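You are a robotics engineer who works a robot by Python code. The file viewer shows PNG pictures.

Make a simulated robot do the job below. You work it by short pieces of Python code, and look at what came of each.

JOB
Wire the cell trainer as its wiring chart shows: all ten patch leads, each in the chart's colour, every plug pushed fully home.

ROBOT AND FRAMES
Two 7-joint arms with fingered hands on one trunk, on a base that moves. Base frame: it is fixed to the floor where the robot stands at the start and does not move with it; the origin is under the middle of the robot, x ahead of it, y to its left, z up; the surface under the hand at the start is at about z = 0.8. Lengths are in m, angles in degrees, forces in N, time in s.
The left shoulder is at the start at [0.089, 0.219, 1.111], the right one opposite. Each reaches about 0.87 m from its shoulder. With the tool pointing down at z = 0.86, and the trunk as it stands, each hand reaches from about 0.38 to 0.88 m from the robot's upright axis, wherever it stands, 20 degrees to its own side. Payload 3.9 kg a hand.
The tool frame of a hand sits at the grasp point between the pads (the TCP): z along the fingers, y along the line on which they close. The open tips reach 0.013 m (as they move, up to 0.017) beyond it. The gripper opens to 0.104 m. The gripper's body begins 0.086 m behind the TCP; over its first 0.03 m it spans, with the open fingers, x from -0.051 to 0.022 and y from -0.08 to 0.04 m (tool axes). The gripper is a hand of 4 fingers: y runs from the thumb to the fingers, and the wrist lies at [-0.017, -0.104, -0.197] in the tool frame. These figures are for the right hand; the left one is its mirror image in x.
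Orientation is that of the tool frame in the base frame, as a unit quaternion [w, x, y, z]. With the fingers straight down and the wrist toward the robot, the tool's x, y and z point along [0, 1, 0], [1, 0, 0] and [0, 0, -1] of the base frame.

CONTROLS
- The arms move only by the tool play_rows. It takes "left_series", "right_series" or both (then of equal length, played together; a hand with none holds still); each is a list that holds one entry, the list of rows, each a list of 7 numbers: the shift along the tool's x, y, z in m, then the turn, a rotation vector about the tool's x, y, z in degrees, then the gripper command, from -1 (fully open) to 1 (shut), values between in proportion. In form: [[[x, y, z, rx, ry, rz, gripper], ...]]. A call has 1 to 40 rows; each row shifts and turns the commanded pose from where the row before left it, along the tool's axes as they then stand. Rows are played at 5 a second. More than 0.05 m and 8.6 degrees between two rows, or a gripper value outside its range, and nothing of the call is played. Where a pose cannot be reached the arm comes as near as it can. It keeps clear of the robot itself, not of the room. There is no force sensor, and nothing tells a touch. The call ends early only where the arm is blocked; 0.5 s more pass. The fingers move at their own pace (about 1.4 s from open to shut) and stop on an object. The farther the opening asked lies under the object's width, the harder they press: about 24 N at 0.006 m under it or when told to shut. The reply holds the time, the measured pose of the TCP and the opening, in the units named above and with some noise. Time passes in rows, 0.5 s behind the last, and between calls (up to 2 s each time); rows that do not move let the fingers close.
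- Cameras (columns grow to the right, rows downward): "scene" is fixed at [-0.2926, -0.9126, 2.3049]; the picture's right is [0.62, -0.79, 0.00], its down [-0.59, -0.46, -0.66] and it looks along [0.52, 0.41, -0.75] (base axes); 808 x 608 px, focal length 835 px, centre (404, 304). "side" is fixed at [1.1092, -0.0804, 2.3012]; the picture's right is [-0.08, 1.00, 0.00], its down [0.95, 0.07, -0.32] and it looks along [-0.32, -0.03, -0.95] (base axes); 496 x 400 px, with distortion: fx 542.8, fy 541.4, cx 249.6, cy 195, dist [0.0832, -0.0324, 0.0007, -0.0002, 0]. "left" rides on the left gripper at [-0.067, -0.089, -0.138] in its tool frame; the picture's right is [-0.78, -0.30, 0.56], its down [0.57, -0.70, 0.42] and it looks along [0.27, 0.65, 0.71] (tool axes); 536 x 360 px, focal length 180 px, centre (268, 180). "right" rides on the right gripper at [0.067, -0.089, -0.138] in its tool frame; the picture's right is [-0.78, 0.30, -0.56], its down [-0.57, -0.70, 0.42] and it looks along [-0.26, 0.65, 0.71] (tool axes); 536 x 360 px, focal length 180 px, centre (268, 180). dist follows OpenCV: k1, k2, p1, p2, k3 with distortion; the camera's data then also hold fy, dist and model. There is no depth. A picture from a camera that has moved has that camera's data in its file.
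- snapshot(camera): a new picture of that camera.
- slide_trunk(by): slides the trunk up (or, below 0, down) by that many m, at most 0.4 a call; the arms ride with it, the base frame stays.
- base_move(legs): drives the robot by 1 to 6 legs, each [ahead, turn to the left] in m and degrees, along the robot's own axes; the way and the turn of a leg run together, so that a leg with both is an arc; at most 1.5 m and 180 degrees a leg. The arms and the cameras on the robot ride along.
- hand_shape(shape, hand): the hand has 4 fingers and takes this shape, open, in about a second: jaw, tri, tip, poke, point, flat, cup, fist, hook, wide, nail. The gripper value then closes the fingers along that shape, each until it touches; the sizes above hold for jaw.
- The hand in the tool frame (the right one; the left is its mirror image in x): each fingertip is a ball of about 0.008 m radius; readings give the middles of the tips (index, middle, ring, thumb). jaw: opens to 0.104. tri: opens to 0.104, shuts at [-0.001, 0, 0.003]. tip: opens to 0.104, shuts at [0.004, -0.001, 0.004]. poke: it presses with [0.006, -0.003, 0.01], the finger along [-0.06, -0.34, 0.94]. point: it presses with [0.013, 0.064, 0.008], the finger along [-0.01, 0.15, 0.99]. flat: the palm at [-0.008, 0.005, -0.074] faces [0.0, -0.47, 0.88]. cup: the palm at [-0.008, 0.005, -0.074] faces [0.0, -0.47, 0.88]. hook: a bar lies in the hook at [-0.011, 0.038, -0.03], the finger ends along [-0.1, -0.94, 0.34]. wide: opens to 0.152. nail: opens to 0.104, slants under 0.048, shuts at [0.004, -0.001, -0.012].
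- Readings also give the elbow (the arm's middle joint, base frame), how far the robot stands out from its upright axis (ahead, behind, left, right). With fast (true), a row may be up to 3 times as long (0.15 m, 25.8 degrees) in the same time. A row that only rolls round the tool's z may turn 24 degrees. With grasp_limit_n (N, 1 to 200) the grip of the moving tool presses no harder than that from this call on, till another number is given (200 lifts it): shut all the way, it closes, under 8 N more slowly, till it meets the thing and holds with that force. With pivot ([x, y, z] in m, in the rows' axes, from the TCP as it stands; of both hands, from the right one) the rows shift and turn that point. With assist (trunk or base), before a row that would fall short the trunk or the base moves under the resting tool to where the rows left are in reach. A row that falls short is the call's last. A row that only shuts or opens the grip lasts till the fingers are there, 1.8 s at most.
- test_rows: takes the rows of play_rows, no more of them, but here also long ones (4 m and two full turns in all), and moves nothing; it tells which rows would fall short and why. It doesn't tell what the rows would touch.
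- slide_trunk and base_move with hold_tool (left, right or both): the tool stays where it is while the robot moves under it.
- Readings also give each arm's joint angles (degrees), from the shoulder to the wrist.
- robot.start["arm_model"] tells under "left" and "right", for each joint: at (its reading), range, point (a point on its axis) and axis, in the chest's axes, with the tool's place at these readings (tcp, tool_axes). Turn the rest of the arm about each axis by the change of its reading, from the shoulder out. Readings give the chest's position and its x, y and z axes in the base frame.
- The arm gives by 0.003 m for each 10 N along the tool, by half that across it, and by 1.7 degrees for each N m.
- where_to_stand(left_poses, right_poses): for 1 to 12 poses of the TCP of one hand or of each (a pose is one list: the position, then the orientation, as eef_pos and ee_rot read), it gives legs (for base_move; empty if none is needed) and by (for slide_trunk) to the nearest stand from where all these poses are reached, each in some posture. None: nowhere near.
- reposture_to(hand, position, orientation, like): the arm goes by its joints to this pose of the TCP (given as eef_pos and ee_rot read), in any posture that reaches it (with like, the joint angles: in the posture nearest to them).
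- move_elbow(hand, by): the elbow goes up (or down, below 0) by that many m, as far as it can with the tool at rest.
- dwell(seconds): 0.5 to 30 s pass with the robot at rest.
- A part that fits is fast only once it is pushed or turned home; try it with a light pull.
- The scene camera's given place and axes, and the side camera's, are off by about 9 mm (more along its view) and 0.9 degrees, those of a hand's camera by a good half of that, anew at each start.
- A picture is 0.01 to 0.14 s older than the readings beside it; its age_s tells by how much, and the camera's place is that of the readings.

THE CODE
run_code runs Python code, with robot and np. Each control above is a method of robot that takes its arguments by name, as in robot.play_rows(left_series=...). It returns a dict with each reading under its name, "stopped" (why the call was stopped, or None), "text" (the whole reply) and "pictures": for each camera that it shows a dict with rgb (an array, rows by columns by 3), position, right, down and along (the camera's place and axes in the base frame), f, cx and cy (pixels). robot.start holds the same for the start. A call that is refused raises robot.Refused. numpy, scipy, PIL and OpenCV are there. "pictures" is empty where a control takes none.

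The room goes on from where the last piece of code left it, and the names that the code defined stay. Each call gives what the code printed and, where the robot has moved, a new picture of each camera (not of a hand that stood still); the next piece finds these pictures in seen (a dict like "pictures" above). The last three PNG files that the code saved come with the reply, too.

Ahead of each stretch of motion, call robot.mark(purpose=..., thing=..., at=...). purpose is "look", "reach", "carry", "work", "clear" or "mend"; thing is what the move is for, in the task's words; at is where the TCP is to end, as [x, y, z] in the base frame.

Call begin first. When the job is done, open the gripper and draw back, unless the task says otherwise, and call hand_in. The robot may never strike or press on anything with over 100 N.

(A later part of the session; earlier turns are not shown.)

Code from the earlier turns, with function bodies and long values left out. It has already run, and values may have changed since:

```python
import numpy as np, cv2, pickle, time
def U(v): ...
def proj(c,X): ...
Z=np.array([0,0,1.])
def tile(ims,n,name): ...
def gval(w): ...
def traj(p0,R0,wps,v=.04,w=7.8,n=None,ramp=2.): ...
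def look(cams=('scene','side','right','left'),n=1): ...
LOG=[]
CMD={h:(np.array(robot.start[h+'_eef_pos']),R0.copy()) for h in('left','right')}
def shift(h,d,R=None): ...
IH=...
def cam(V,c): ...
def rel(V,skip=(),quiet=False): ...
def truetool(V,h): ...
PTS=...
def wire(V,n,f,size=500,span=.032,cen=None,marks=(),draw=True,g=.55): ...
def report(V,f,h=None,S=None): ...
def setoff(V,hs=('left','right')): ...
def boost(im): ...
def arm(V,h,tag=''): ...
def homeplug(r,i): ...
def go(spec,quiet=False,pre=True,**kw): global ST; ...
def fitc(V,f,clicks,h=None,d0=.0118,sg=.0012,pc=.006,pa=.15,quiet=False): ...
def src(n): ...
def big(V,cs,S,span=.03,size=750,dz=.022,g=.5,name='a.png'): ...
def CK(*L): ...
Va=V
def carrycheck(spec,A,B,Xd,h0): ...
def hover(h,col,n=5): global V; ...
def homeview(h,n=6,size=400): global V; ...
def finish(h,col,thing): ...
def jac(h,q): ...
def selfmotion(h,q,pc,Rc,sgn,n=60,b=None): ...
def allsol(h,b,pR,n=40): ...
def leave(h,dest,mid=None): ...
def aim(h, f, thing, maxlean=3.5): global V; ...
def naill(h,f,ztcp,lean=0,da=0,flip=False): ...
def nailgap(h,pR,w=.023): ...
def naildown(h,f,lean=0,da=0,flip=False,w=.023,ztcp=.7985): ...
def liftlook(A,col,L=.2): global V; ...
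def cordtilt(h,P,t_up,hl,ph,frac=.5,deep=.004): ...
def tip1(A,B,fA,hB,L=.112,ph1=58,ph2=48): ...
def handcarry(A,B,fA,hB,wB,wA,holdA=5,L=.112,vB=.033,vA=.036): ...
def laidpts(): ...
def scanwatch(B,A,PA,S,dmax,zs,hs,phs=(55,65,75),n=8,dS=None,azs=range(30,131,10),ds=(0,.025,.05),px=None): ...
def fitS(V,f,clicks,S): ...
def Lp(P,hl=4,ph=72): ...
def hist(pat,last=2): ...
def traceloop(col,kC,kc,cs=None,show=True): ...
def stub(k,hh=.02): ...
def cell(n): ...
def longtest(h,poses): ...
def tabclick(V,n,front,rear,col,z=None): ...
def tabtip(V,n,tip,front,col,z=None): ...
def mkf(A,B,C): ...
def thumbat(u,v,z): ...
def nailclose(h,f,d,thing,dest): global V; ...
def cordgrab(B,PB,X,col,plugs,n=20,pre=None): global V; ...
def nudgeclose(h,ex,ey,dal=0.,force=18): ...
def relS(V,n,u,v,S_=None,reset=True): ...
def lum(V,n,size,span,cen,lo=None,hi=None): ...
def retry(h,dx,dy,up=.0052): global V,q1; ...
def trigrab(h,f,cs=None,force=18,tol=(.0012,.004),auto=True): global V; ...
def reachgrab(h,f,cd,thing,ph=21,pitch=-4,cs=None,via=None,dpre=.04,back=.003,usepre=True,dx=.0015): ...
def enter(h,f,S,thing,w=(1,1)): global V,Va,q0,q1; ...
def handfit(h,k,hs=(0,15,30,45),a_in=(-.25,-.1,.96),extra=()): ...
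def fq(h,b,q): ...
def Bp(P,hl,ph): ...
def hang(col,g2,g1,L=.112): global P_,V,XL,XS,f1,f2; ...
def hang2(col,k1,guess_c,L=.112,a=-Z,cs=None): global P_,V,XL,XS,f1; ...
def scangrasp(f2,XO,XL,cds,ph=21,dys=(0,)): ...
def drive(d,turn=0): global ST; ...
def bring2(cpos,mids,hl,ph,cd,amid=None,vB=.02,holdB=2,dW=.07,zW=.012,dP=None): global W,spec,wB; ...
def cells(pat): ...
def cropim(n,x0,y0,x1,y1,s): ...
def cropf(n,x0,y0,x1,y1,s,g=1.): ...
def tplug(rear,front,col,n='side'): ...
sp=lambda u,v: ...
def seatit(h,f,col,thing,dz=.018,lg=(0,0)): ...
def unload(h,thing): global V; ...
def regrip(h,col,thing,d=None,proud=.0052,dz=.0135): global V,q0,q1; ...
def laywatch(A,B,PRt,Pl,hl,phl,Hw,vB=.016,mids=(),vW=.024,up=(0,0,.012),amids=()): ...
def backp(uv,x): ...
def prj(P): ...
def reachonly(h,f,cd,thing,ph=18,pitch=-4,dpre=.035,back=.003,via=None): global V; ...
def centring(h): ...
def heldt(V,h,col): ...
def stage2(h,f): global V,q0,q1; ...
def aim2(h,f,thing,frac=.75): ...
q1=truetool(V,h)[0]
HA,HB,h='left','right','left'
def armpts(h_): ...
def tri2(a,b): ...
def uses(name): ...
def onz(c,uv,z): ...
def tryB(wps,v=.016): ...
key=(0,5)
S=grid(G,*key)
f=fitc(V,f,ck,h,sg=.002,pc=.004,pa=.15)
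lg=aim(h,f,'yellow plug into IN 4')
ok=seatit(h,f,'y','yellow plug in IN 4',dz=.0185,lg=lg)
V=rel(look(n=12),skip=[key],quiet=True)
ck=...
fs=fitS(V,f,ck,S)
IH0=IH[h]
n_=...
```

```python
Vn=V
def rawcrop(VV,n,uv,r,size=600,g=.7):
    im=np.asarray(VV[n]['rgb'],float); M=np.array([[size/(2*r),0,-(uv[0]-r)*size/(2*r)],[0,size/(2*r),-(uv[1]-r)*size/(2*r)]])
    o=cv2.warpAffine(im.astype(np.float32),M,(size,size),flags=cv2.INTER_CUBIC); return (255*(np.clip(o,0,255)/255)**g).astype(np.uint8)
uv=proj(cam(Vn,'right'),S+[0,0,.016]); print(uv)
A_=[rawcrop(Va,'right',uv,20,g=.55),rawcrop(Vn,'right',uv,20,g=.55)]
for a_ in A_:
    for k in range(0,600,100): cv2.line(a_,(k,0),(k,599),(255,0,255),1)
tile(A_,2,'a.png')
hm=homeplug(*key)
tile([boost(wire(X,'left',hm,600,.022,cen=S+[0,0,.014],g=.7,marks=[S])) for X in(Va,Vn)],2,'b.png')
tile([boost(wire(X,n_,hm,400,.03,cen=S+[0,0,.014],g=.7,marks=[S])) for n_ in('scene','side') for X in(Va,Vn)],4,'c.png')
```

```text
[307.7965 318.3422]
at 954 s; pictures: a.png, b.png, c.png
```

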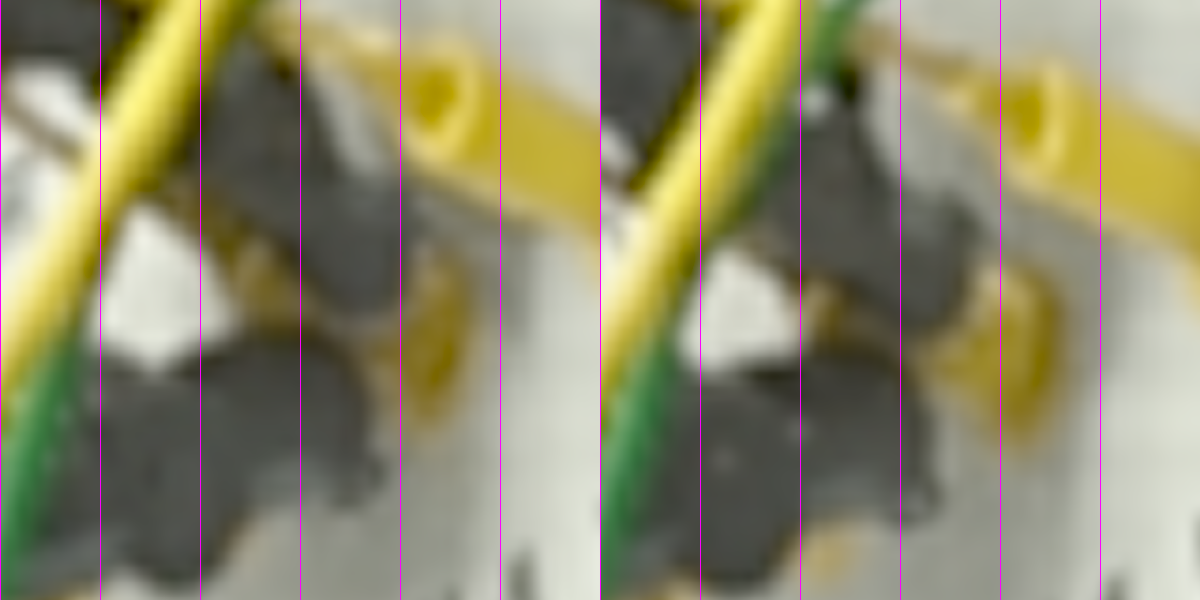

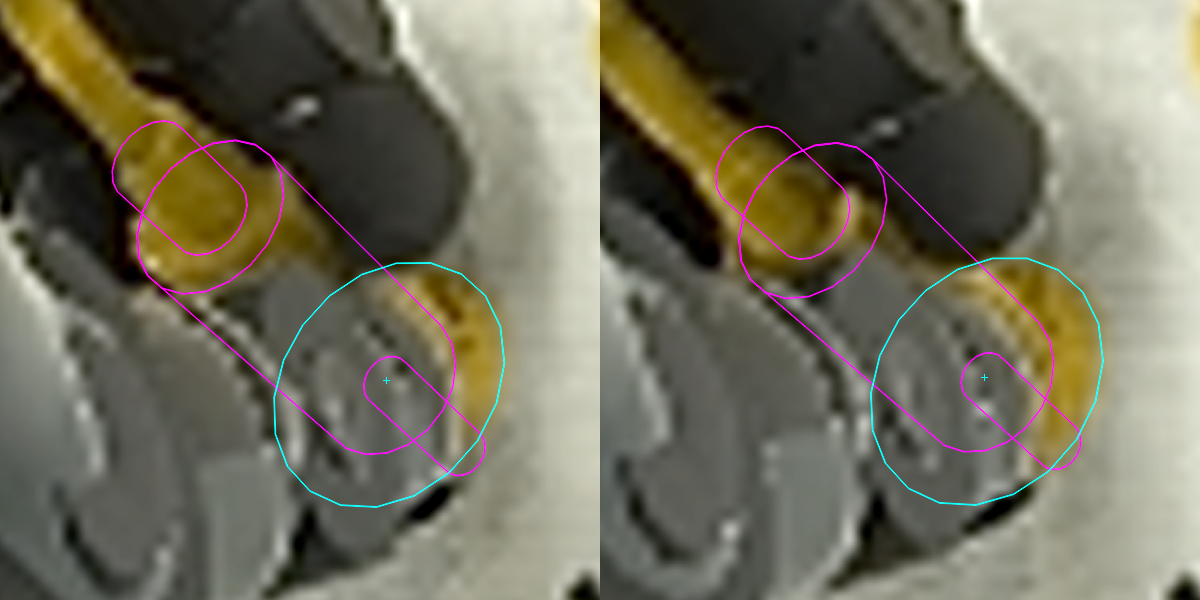

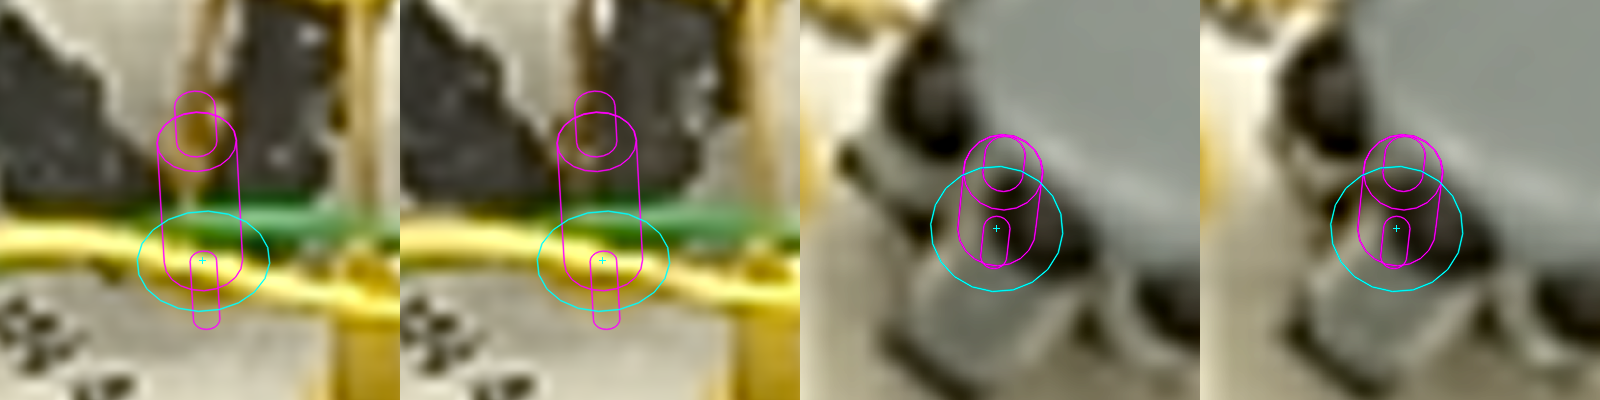

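```python
uv=(262,224)
A_=[rawcrop(Va,'left',uv,18,size=720,g=.6),rawcrop(Vn,'left',uv,18,size=720,g=.6)]
for a_ in A_:
    for k in range(0,720,120):
        for j in range(0,720,120): cv2.drawMarker(a_,(k,j),(255,0,255),cv2.MARKER_CROSS,10,1)
tile(A_,2,'a.png')
c=cam(Vn,'left'); P0=PTS['rear'](hm['c'],hm['a']); print('px per mm up',(proj(c,P0+[0,0,.001])-proj(c,P0))*20,'home rear now',(proj(c,P0)-np.array(uv)+18)*20,'home rear pressed',(proj(cam(Va,'left'),P0)-np.array(uv)+18)*20)
for L in LOG[-8:]: print(L['clock'],np.round(L['left_eef_pos'],4),np.round(np.array(L['left_fingertips'])[[0,1,3]]*1e3,1).tolist(),L['left_width'],np.round(L.get('chest_pos',L.get('chest position',[0])),4) if any('chest' in k for k in L) else '')
print([k for k in LOG[-1]]); print(CMD[h][0])
```

```text
px per mm up [-10.5053  -9.64  ] home rear now [302.383  276.6944] home rear pressed [249.2319 226.2734]
942.0 [ 0.6246 -0.0445  0.9562] [[-9.2, 21.7, 3.8], [11.2, 21.7, 3.2], [0.1, -24.1, 3.1]] 0.0288 [0.0431 0.0015 1.2335]
942.7 [ 0.6277 -0.0469  0.957 ] [[-9.2, 21.7, 3.8], [11.2, 21.7, 3.2], [0.1, -24.1, 3.1]] 0.0288 [0.0432 0.0015 1.2335]
944.6 [ 0.6277 -0.0469  0.9569] [[-6.8, 6.1, 4.3], [11.4, 6.3, 3.6], [1.2, -11.4, 2.8]] 0.0012 [0.0432 0.0015 1.2335]
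949.1 [ 0.6283 -0.0618  0.8956] [[-6.8, 6.1, 4.3], [11.4, 6.3, 3.6], [1.2, -11.4, 2.8]] 0.0012 [0.043  0.0015 1.2336]
949.9 [ 0.6287 -0.062   0.8923] [[-6.8, 6.1, 4.3], [11.4, 6.3, 3.6], [1.2, -11.4, 2.8]] 0.0012 [0.0431 0.0014 1.2336]
950.7 [ 0.6286 -0.0631  0.8853] [[-6.8, 6.1, 4.3], [11.4, 6.3, 3.6], [1.2, -11.4, 2.8]] 0.0012 [0.0431 0.0023 1.2349]
952.4 [ 0.6281 -0.0629  0.8748] [[-7.2, 5.0, 4.0], [11.4, 6.3, 3.6], [0.8, -11.2, 2.5]] 0.0001 [0.0421 0.0036 1.2348]
954.1 [ 0.6296 -0.0622  0.8798] [[-6.7, 3.6, 3.4], [11.2, 6.9, 4.9], [2.1, -11.8, 3.3]] 0.0 [0.0439 0.0024 1.2352]
['stopped', 'text', 'clock', 'left_eef_pos', 'left_ee_rot', 'left_width', 'left_shape', 'left_fingertips', 'left_joint angles', 'left_elbow', 'right_eef_pos', 'right_ee_rot', 'right_width', 'right_shape', 'right_fingertips', 'right_joint angles', 'right_elbow', "left joints allow a turn about the tool's z of", 'trunk travel left (down, up)', 'robot x, y, heading', 'stands out', 'chest position', 'chest axes']
[ 0.6302 -0.0631  0.8801]
at 954 s; pictures: a.png
```

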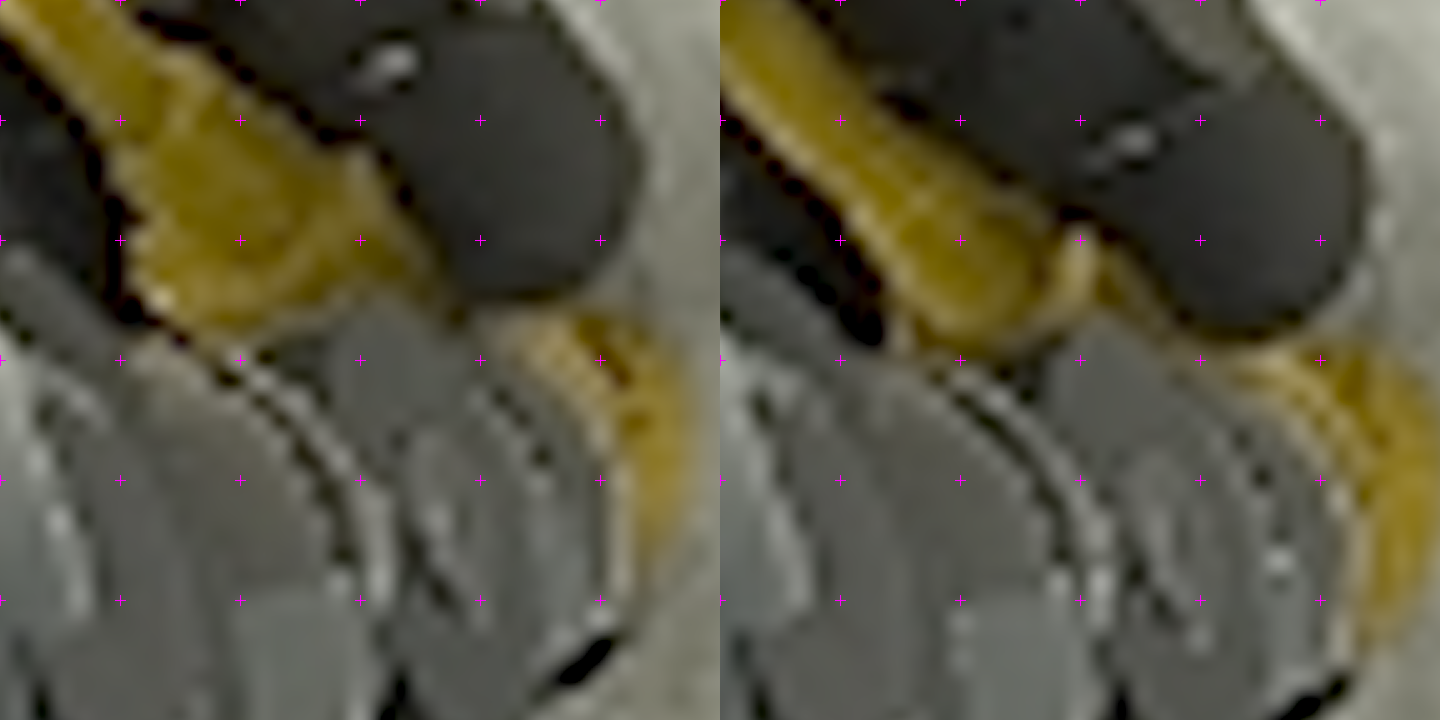

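```python
IH[h]=IH0
robot.mark(purpose='mend',thing='yellow plug in IN 4: fingers slid, grip it anew',at=[float(x) for x in CMD[h][0]-[0,0,.0045]])
p,R=CMD[h]; T=[(p,R)]*2+traj(p,R,[(p+[.0003,0,-.0045],R)],n=2,ramp=1)
go({h:dict(T=T,gs=[gval(.024)])},quiet=True)
V=rel(look(n=1),skip=[key],quiet=True); V=rel(look(n=12),skip=[key],quiet=True); arm(V,h); setoff(V)
big(V,['left','right'],S,span=.022,dz=.014,g=.7)
tile([boost(wire(V,n_,homeplug(*key),600,.022,cen=S+[0,0,.014],g=.7,marks=[S])) for n_ in('left','right')],2,'b.png')
```

```text
right no sockets
right no sockets
 left true [ 0.6308 -0.0623  0.8735] minus cmd mm [ 0.29  0.83 -2.12] deg [-0.12 -0.18  0.05] tips [[-9.2, 20.1, 3.7], [10.6, 20.3, 4.6], [0.3, -21.6, 2.9]]
at 957 s; pictures: scene, left, side, a.png, b.png
```

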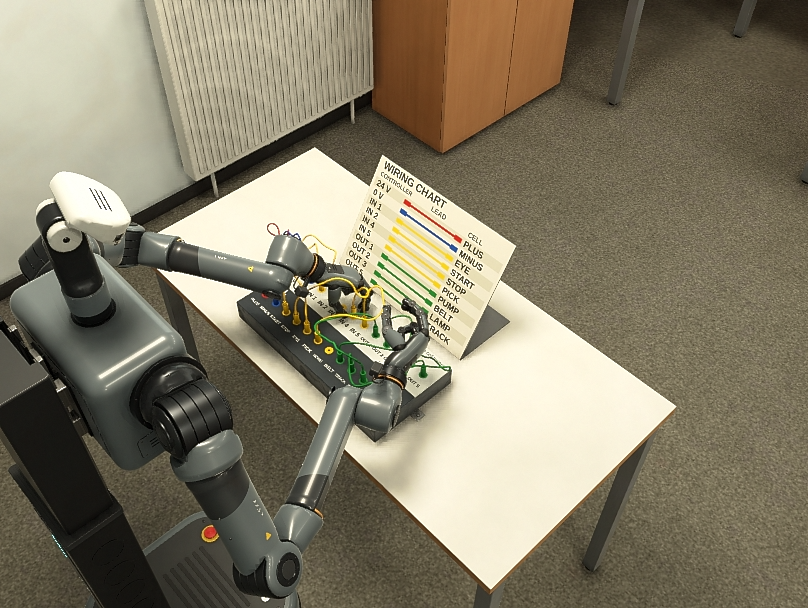

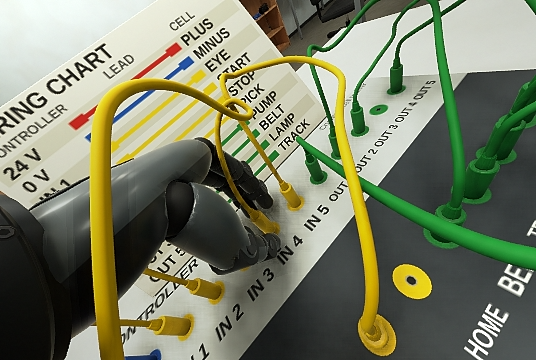

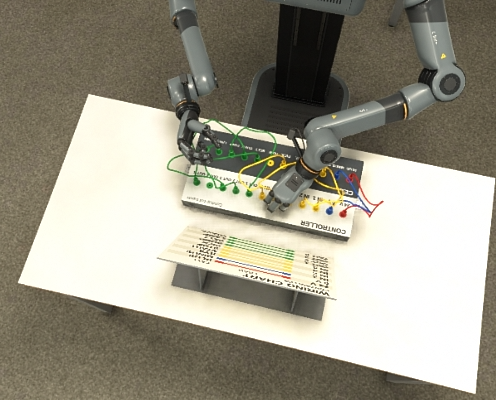

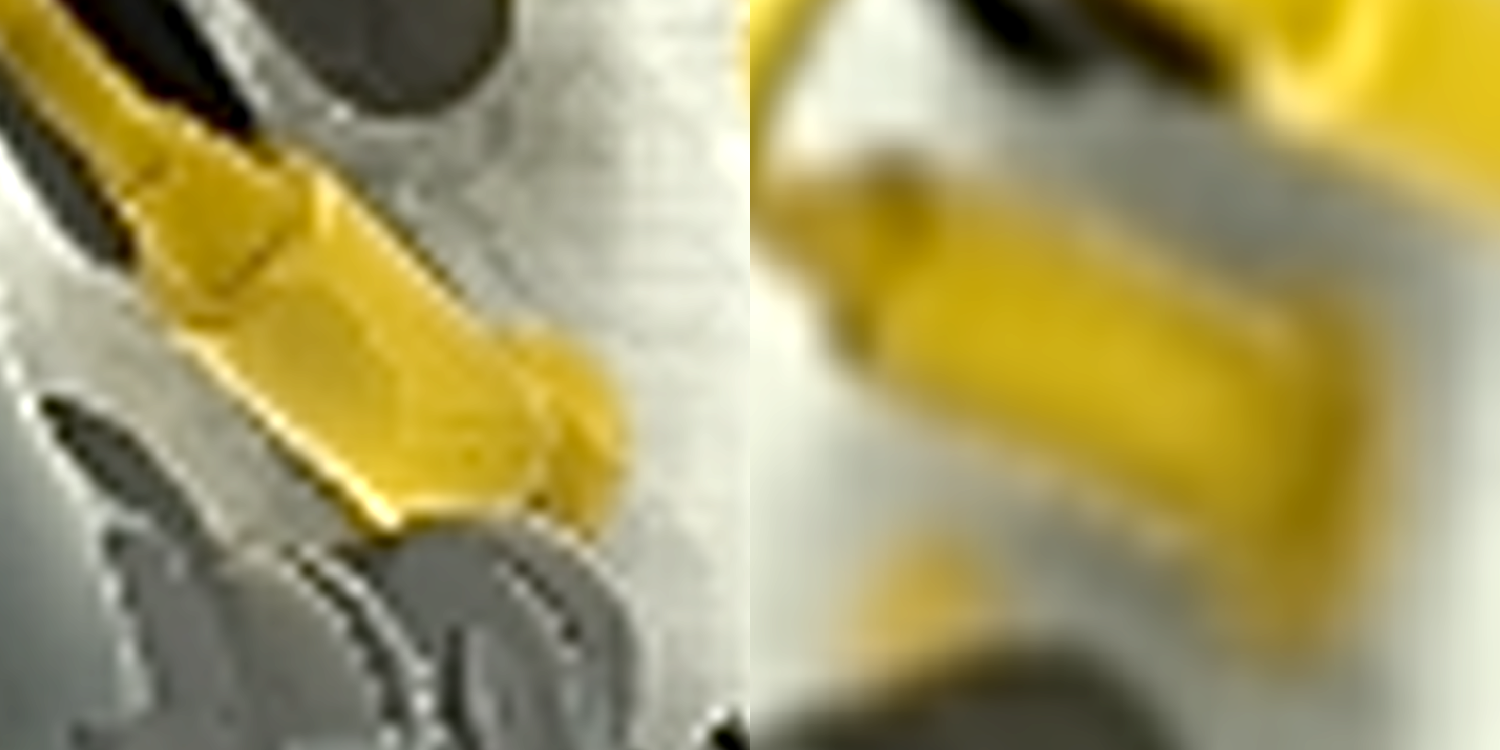

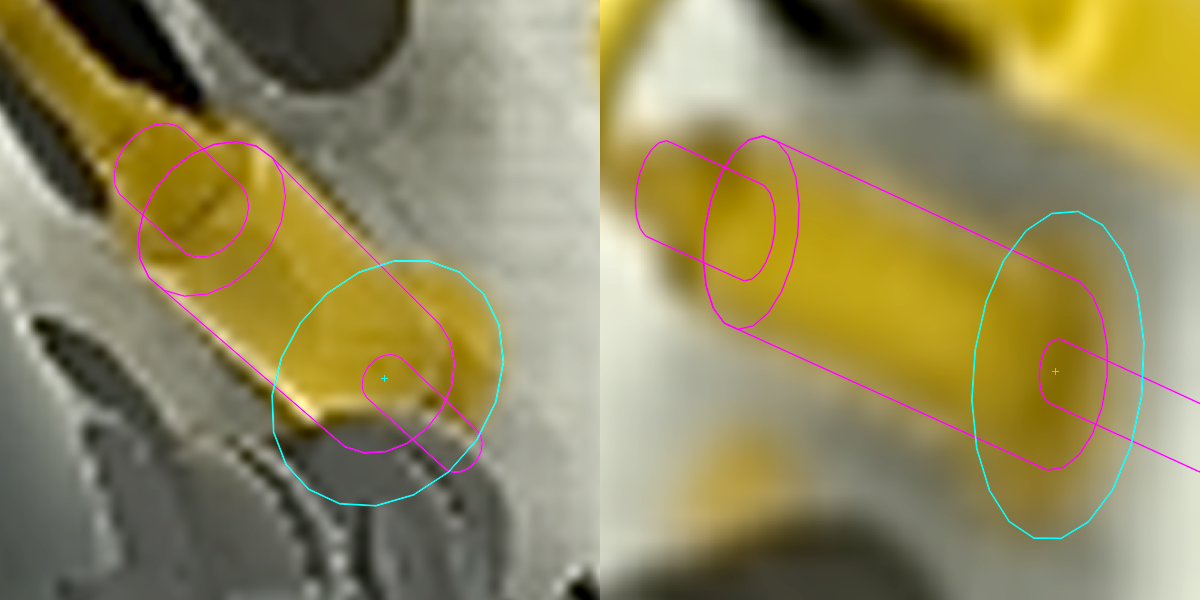

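```python
relS(V,'right',1300,470)
ck=CK(('left','ring',160,305,.7),('left','ring',215,322,.6),('left','ring',305,225,.6),('left','ring',300,170,.7),('left','edge',420,265,.5),('left','edge',490,335,.5),('left','edge',250,400,.5),('left','edge',350,490,.5),('left','fring',545,420,.6),
      ('right','ring',905,160,.8),('right','ring',845,345,.8),('right','edge',1050,200,.6),('right','edge',1200,285,.6),('right','edge',950,415,.6),('right','edge',1120,505,.6))
fs=fitS(V,f,ck,S); report(V,fs,h,S); centring(h)
tile([boost(wire(V,n_,fs,600,.022,cen=S+[0,0,.014],g=.7,marks=[S])) for n_ in('left','right')],2,'b.png')
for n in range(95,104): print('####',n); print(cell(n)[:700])
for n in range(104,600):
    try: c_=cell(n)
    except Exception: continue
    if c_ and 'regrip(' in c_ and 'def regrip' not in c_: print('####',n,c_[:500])
```

```text
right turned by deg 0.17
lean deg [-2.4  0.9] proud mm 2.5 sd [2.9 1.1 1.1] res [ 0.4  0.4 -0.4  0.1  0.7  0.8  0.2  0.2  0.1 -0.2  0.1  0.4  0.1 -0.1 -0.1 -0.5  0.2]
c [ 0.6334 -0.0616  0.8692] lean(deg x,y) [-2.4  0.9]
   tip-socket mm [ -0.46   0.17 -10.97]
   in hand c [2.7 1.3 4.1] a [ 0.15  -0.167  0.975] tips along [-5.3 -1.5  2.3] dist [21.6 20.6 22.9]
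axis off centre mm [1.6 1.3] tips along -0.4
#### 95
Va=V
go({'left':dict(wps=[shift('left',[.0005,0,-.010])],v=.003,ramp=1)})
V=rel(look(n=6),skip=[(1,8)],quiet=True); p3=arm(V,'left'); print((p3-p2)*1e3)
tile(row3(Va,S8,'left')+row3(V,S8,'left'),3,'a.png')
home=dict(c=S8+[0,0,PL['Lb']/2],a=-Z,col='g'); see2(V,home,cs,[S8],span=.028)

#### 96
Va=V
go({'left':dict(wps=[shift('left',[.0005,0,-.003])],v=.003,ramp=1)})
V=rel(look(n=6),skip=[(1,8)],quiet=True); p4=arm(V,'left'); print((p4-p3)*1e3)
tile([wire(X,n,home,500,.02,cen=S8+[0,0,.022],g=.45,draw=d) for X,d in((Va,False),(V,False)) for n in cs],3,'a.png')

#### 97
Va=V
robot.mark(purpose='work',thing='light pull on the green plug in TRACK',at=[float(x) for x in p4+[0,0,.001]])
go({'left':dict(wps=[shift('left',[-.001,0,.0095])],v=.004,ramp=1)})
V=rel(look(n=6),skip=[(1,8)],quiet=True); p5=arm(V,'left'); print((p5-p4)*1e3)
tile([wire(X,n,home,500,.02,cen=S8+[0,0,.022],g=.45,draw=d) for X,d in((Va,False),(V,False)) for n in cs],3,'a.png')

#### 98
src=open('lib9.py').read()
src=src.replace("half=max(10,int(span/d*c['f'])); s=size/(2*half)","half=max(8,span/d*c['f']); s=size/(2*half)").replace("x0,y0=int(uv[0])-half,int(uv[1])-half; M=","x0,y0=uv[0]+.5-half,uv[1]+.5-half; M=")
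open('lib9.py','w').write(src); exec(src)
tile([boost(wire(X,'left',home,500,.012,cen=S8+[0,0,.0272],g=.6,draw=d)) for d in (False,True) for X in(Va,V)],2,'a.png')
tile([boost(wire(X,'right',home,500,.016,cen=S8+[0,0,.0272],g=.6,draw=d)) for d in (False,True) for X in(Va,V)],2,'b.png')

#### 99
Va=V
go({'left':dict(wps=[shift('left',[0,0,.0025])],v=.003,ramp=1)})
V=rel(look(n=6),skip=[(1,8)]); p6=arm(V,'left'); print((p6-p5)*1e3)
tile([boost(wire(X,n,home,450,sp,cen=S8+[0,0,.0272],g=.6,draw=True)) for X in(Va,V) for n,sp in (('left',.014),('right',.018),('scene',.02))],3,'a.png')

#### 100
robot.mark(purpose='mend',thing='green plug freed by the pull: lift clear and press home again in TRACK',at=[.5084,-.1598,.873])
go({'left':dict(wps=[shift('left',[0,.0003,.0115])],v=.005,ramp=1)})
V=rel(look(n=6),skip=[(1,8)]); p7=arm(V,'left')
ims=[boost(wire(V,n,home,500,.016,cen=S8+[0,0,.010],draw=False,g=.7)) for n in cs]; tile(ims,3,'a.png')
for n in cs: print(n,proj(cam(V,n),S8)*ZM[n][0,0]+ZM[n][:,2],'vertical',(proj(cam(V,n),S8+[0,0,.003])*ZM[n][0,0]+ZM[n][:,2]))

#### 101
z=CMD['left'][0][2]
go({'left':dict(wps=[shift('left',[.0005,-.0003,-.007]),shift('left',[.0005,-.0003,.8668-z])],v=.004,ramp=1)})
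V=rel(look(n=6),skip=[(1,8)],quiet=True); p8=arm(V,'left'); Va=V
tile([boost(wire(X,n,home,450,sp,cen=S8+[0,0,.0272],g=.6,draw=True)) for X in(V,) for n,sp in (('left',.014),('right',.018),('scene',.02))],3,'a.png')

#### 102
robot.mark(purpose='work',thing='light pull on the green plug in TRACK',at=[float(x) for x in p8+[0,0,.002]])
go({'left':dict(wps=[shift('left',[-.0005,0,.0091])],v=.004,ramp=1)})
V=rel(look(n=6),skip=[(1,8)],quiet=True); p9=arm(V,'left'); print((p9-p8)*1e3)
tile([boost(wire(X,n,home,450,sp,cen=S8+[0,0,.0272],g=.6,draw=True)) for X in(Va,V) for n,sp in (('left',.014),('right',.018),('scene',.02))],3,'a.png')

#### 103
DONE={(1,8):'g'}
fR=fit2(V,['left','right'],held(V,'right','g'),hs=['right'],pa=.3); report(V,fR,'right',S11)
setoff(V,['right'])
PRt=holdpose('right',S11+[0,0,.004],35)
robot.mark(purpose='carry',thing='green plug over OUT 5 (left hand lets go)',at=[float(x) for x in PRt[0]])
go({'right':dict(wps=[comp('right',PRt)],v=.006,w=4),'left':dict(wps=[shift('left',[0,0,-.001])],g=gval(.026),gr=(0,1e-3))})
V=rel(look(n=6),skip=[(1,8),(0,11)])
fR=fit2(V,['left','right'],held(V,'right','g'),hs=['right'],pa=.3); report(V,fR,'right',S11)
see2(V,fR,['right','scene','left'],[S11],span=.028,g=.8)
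at 957 s; pictures: b.png
```

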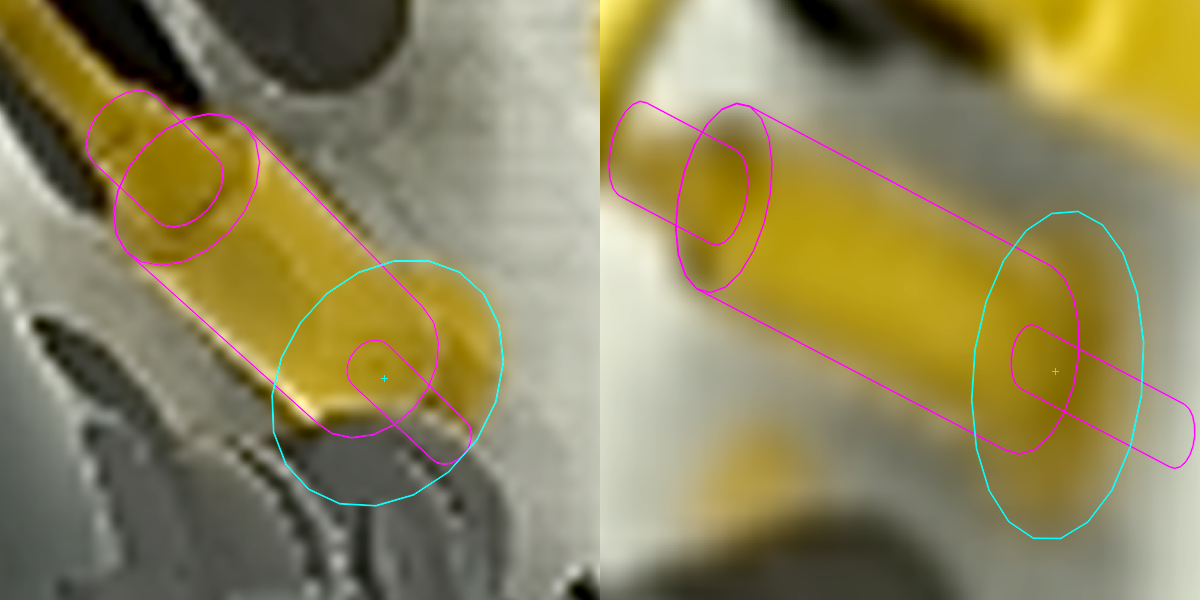

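```python
robot.mark(purpose='mend',thing='yellow plug in IN 4: grip it anew',at=[float(x) for x in CMD[h][0]+[0,0,.003]])
tp=nudgeclose(h,.0011,.0015,-.0028)
V=rel(look(n=1),skip=[key],quiet=True); V=rel(look(n=10),skip=[key],quiet=True); arm(V,h)
big(V,['left','right'],S,span=.022,dz=.014,g=.7)
tile([boost(wire(V,n_,fs,600,.022,cen=S+[0,0,.014],g=.7,marks=[S])) for n_ in('left','right')],2,'b.png')
```

```text
closed [[-7.2, 6.4, 3.8], [11.2, 5.8, 2.9], [0.0, -12.5, 2.4]]
right no sockets
right no sockets
 left true [ 0.6314 -0.0628  0.8755] minus cmd mm [-1.06  0.34 -2.87] deg [-0.08 -0.24  0.08] tips [[-7.2, 6.4, 3.8], [11.2, 5.8, 2.9], [0.0, -12.5, 2.4]]
at 959 s; pictures: scene, left, side, a.png, b.png
```

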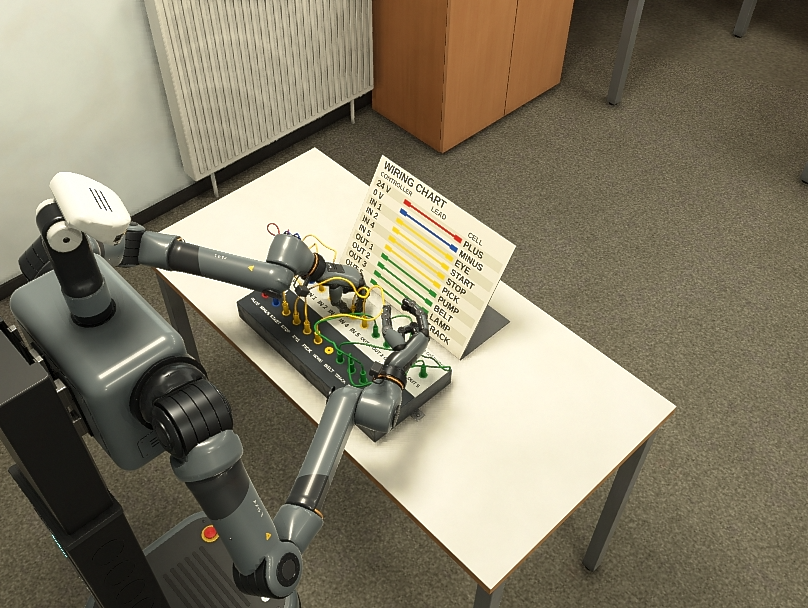

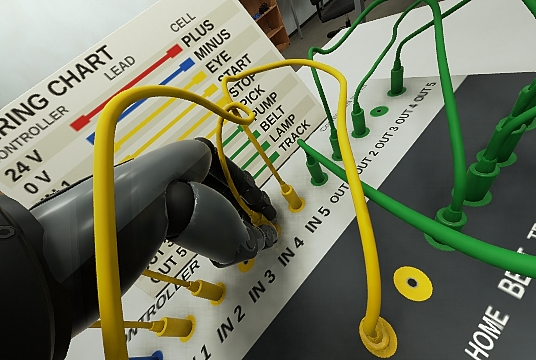

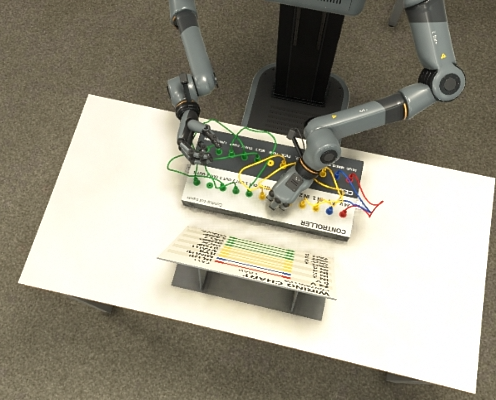

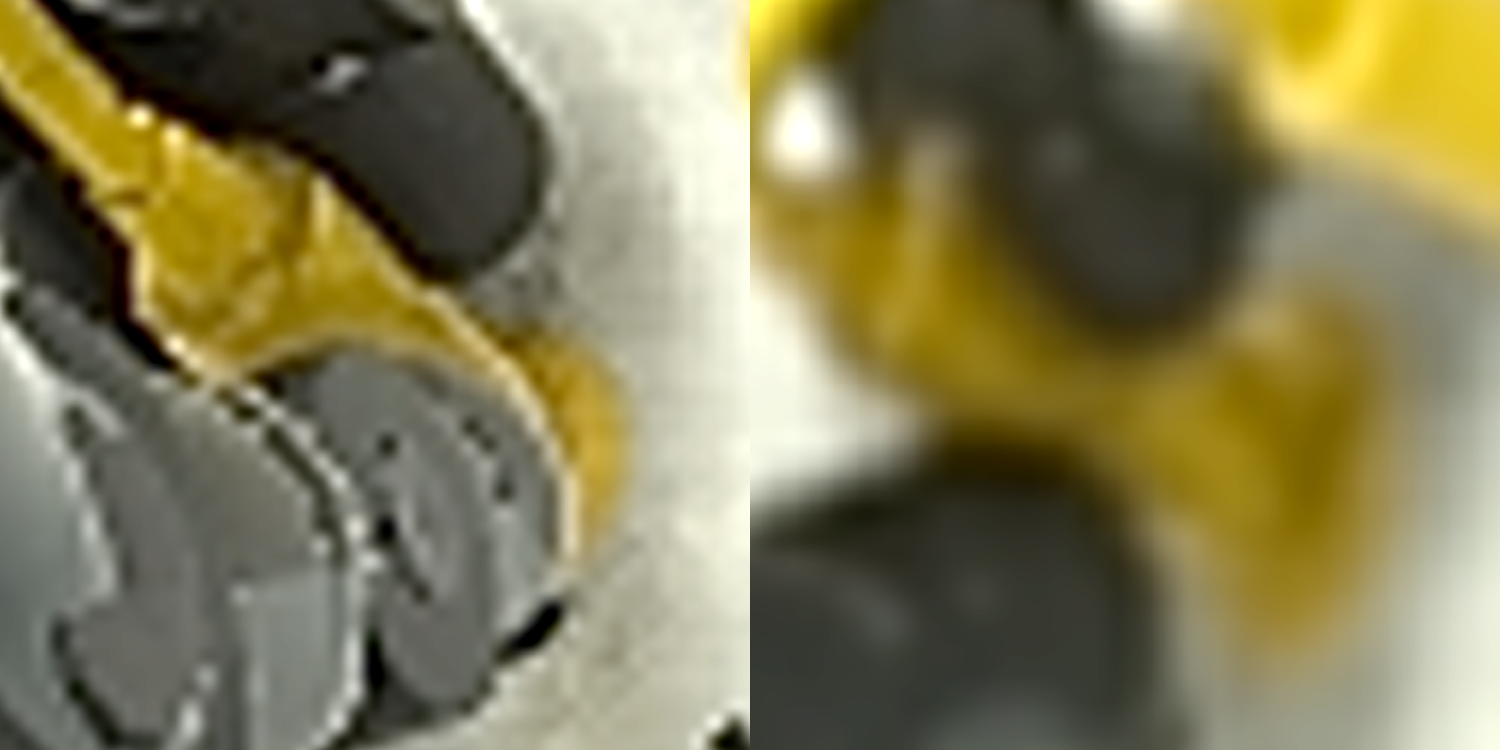

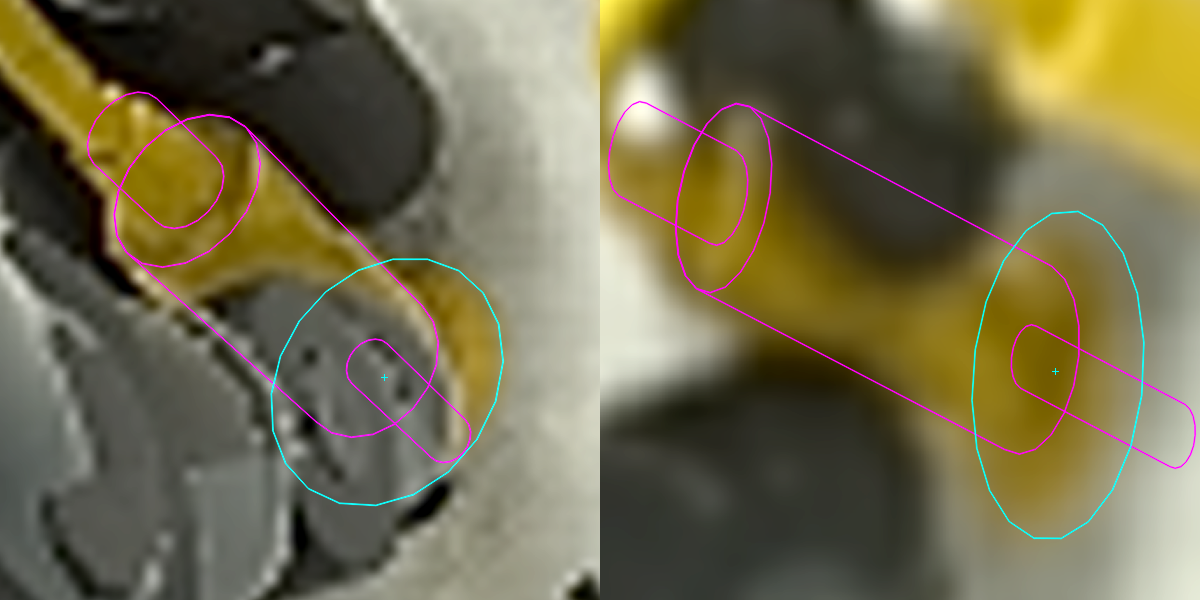

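```python
fm=dict(c=(fs['c']+np.array([S[0],S[1],S[2]+.0136+.004]))/2,a=U(fs['a']-Z),col='y'); report(V,fm,h,S); qa=truetool(V,h)[0]
robot.mark(purpose='mend',thing='yellow plug freed by the pull: lift it clear of IN 4',at=[float(x) for x in qa+[0,0,.0135]])
go({h:dict(wps=[shift(h,[-.0005,0,.0135])],v=.005,ramp=1)},quiet=True)
V=rel(look(n=1),skip=[key],quiet=True); V=rel(look(n=8),skip=[key],quiet=True); V=rel(look(n=10),skip=[key],quiet=True); qb=arm(V,h); setoff(V); print(((qb-qa)*1e3).round(1))
big(V,['left','right'],S,span=.027,dz=.02,g=.8); g=heldt(V,h,'y'); print(((g['tip']-S)*1e3).round(1),np.degrees(g['a'][:2]).round(1))
tile([boost(wire(V,n_,g,600,.027,cen=S+[0,0,.02],g=.7,marks=[S])) for n_ in('left','right')],2,'b.png')
```

```text
c [ 0.6331 -0.0615  0.87  ] lean(deg x,y) [-1.2  0.5]
   tip-socket mm [ -0.23   0.09 -10.24]
   in hand c [ 2.8 -0.   5.2] a [ 0.154 -0.145  0.977] tips along [-3.9 -1.8 -1.4] dist [11.4 10.3 13. ]
right no sockets
right no sockets
right no sockets
 left true [ 0.6323 -0.0628  0.8891] minus cmd mm [ 0.34  0.27 -2.77] deg [-0.08 -0.33  0.03] tips [[-7.2, 6.4, 3.8], [11.2, 5.8, 2.9], [1.0, -12.0, 1.1]]
[ 0.9 -0.1 13.6]
[0.7 0.  3.4] [-1.1  0.4]
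at 960 s; pictures: scene, left, side, a.png, b.png
```

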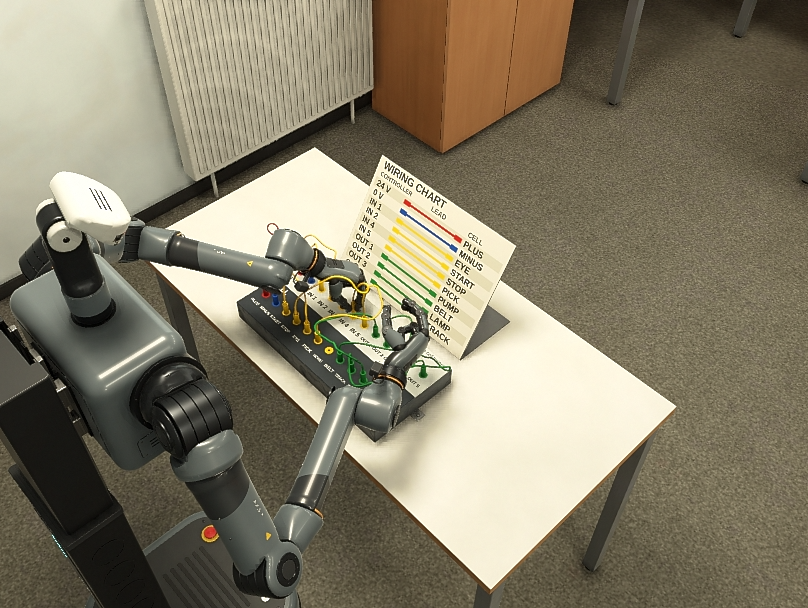

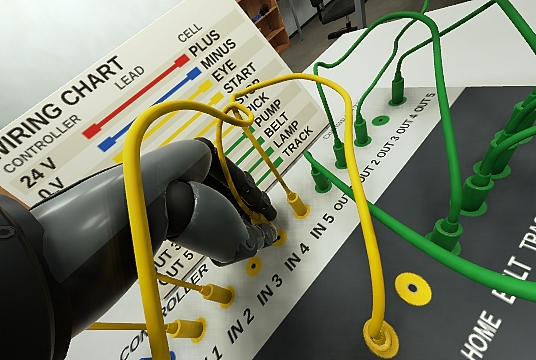

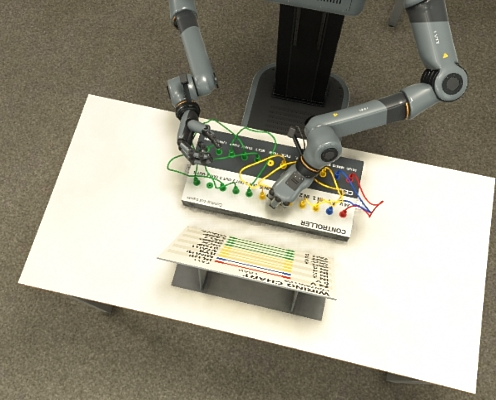

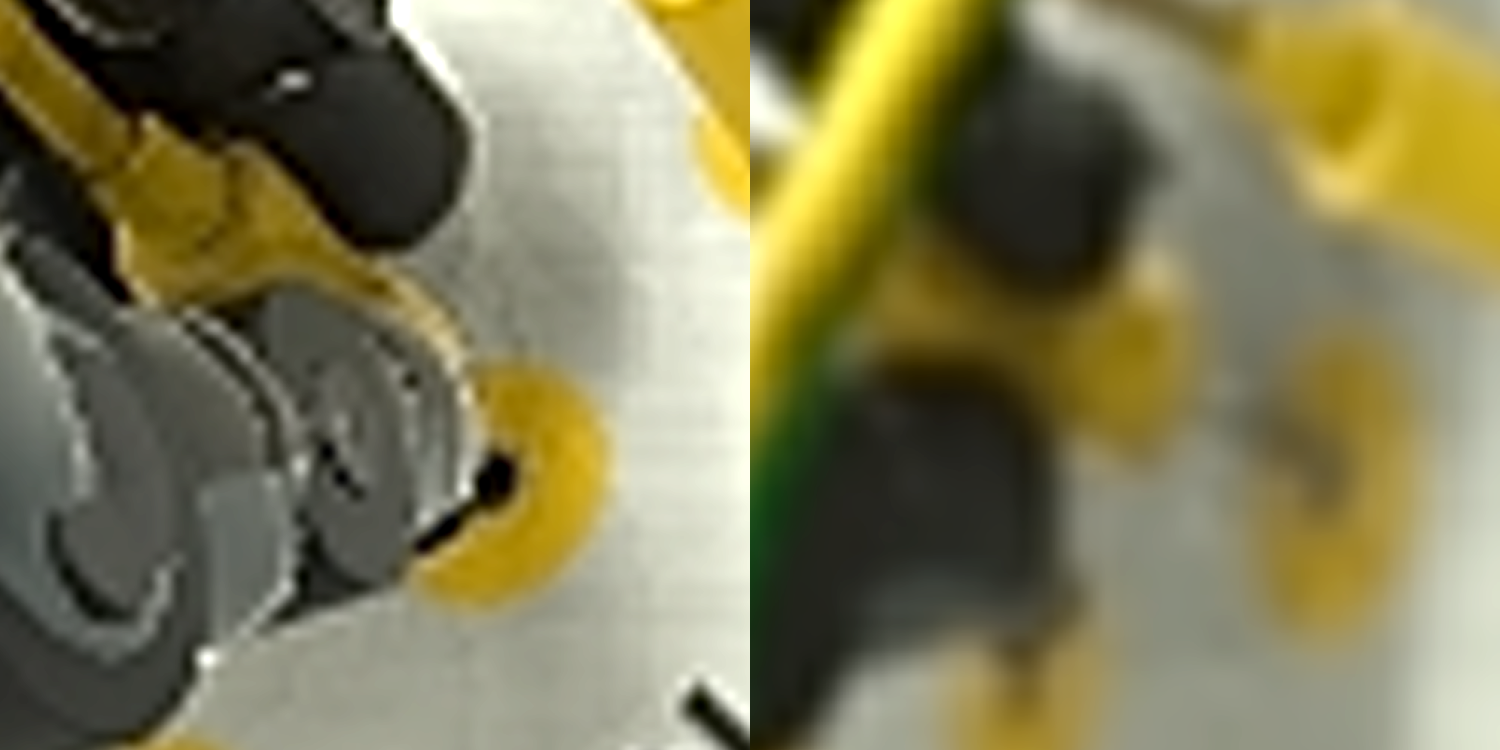

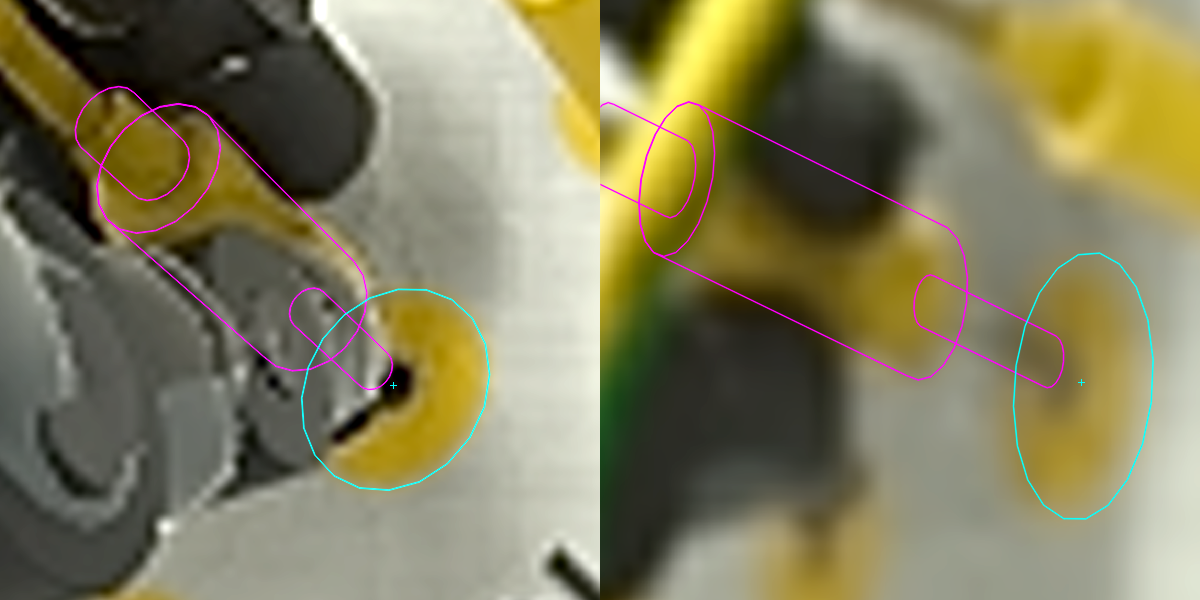

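```python
relS(V,'right',1328,478)
ck=CK(('left','ring',122,255,.6),('left','ring',175,288,.6),('left','ring',250,230,.5),('left','ring',262,165,.6),('left','top',122,148,.7),('left','edge',385,272,.6),('left','edge',445,332,.6),
      ('right','edge',1090,450,.6),('right','edge',1125,465,.6),('right','edge',1160,252,.7),('right','fring',1198,345,.5),('right','fring',1178,435,.6),('right','tip',1290,432,.8))
f=fitc(V,g,ck,h,sg=.002,pc=.004,pa=.15); report(V,f,h,S)
tile([boost(wire(V,n_,f,750,.027,cen=S+[0,0,.02],g=.7,marks=[S])) for n_ in('left','right')],2,'b.png')
```

```text
right turned by deg 0.24
  residuals [('l', 'ring', [0.4]), ('l', 'ring', [0.3]), ('l', 'ring', [0.1]), ('l', 'ring', [0.4]), ('l', 'top', [0.5, 0.5]), ('l', 'edge', [-0.0]), ('l', 'edge', [-0.2]), ('r', 'edge', [0.1]), ('r', 'edge', [0.1]), ('r', 'edge', [0.6]), ('r', 'fring', [0.3]), ('r', 'fring', [0.3]), ('r', 'tip', [0.2, 0.3])]
c [ 0.6348 -0.0615  0.8829] lean(deg x,y) [-1.  -0.4] sd [0.85 0.6  0.78] rms 0.49
   tip-socket mm [ 1.58 -0.34  2.71]
   in hand c [3.4 0.5 5.9] a [ 0.144 -0.135  0.98 ] tips along [-4.3 -2.5 -3.3] dist [11.5  9.5 13.2]
at 960 s; pictures: b.png
```

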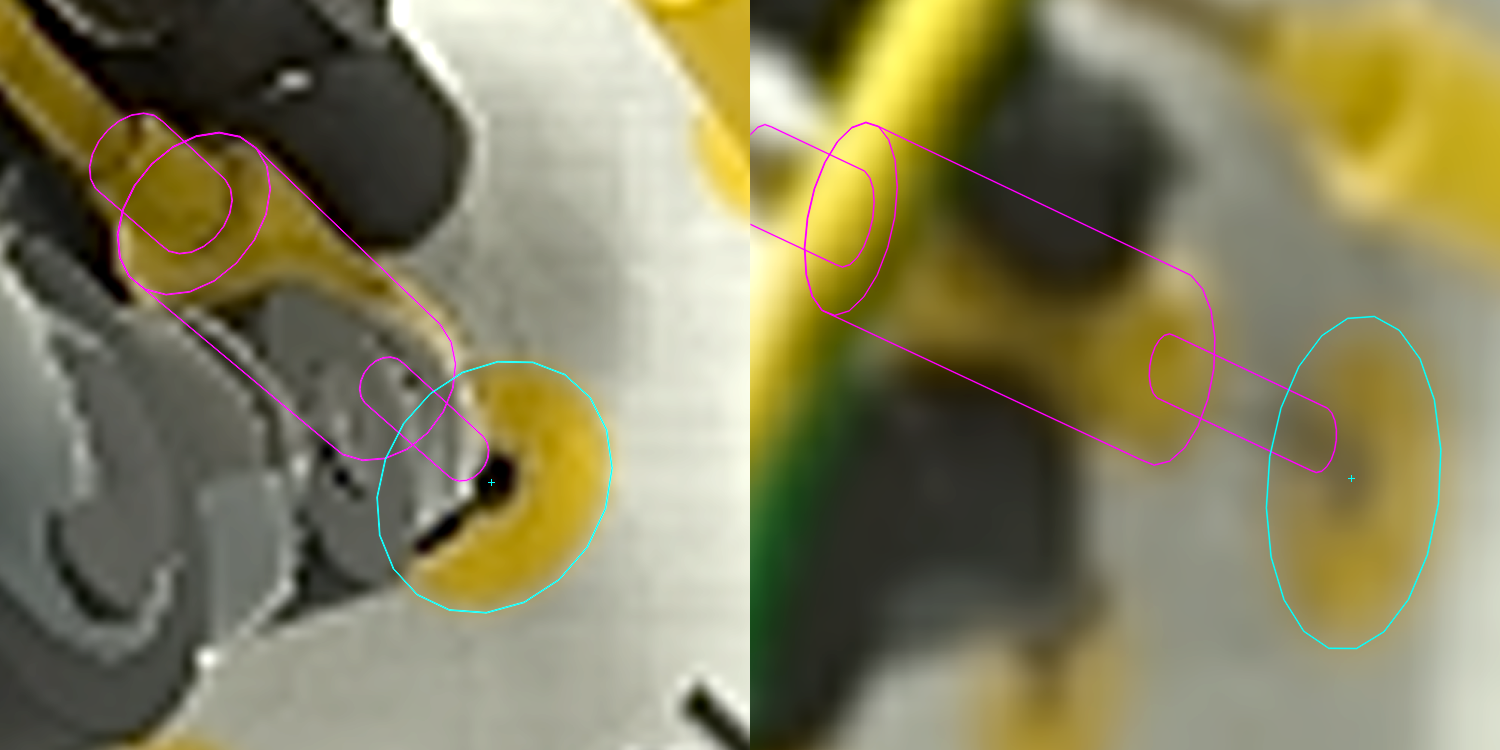

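```python
robot.mark(purpose='mend',thing='yellow plug into IN 4 again',at=[float(x) for x in qb+S-f['tip']-[0,0,.0135]])
lg=stage2(h,f); print((q1-CMD[h][0])*1e3)
```

```text
left to go [-1.6  0.3 -2.7] lean [-1.  -0.4]
right no sockets
lag [-0.3  0.5  1.4] tip-socket [-0.3  0.4 -2.6] [[-7.2, 6.4, 3.8], [10.5, 5.3, 4.8], [1.0, -12.0, 1.1]]
[ 0.0252  0.7275 -1.4039]
at 961 s; pictures: scene, left, side, a.png
```

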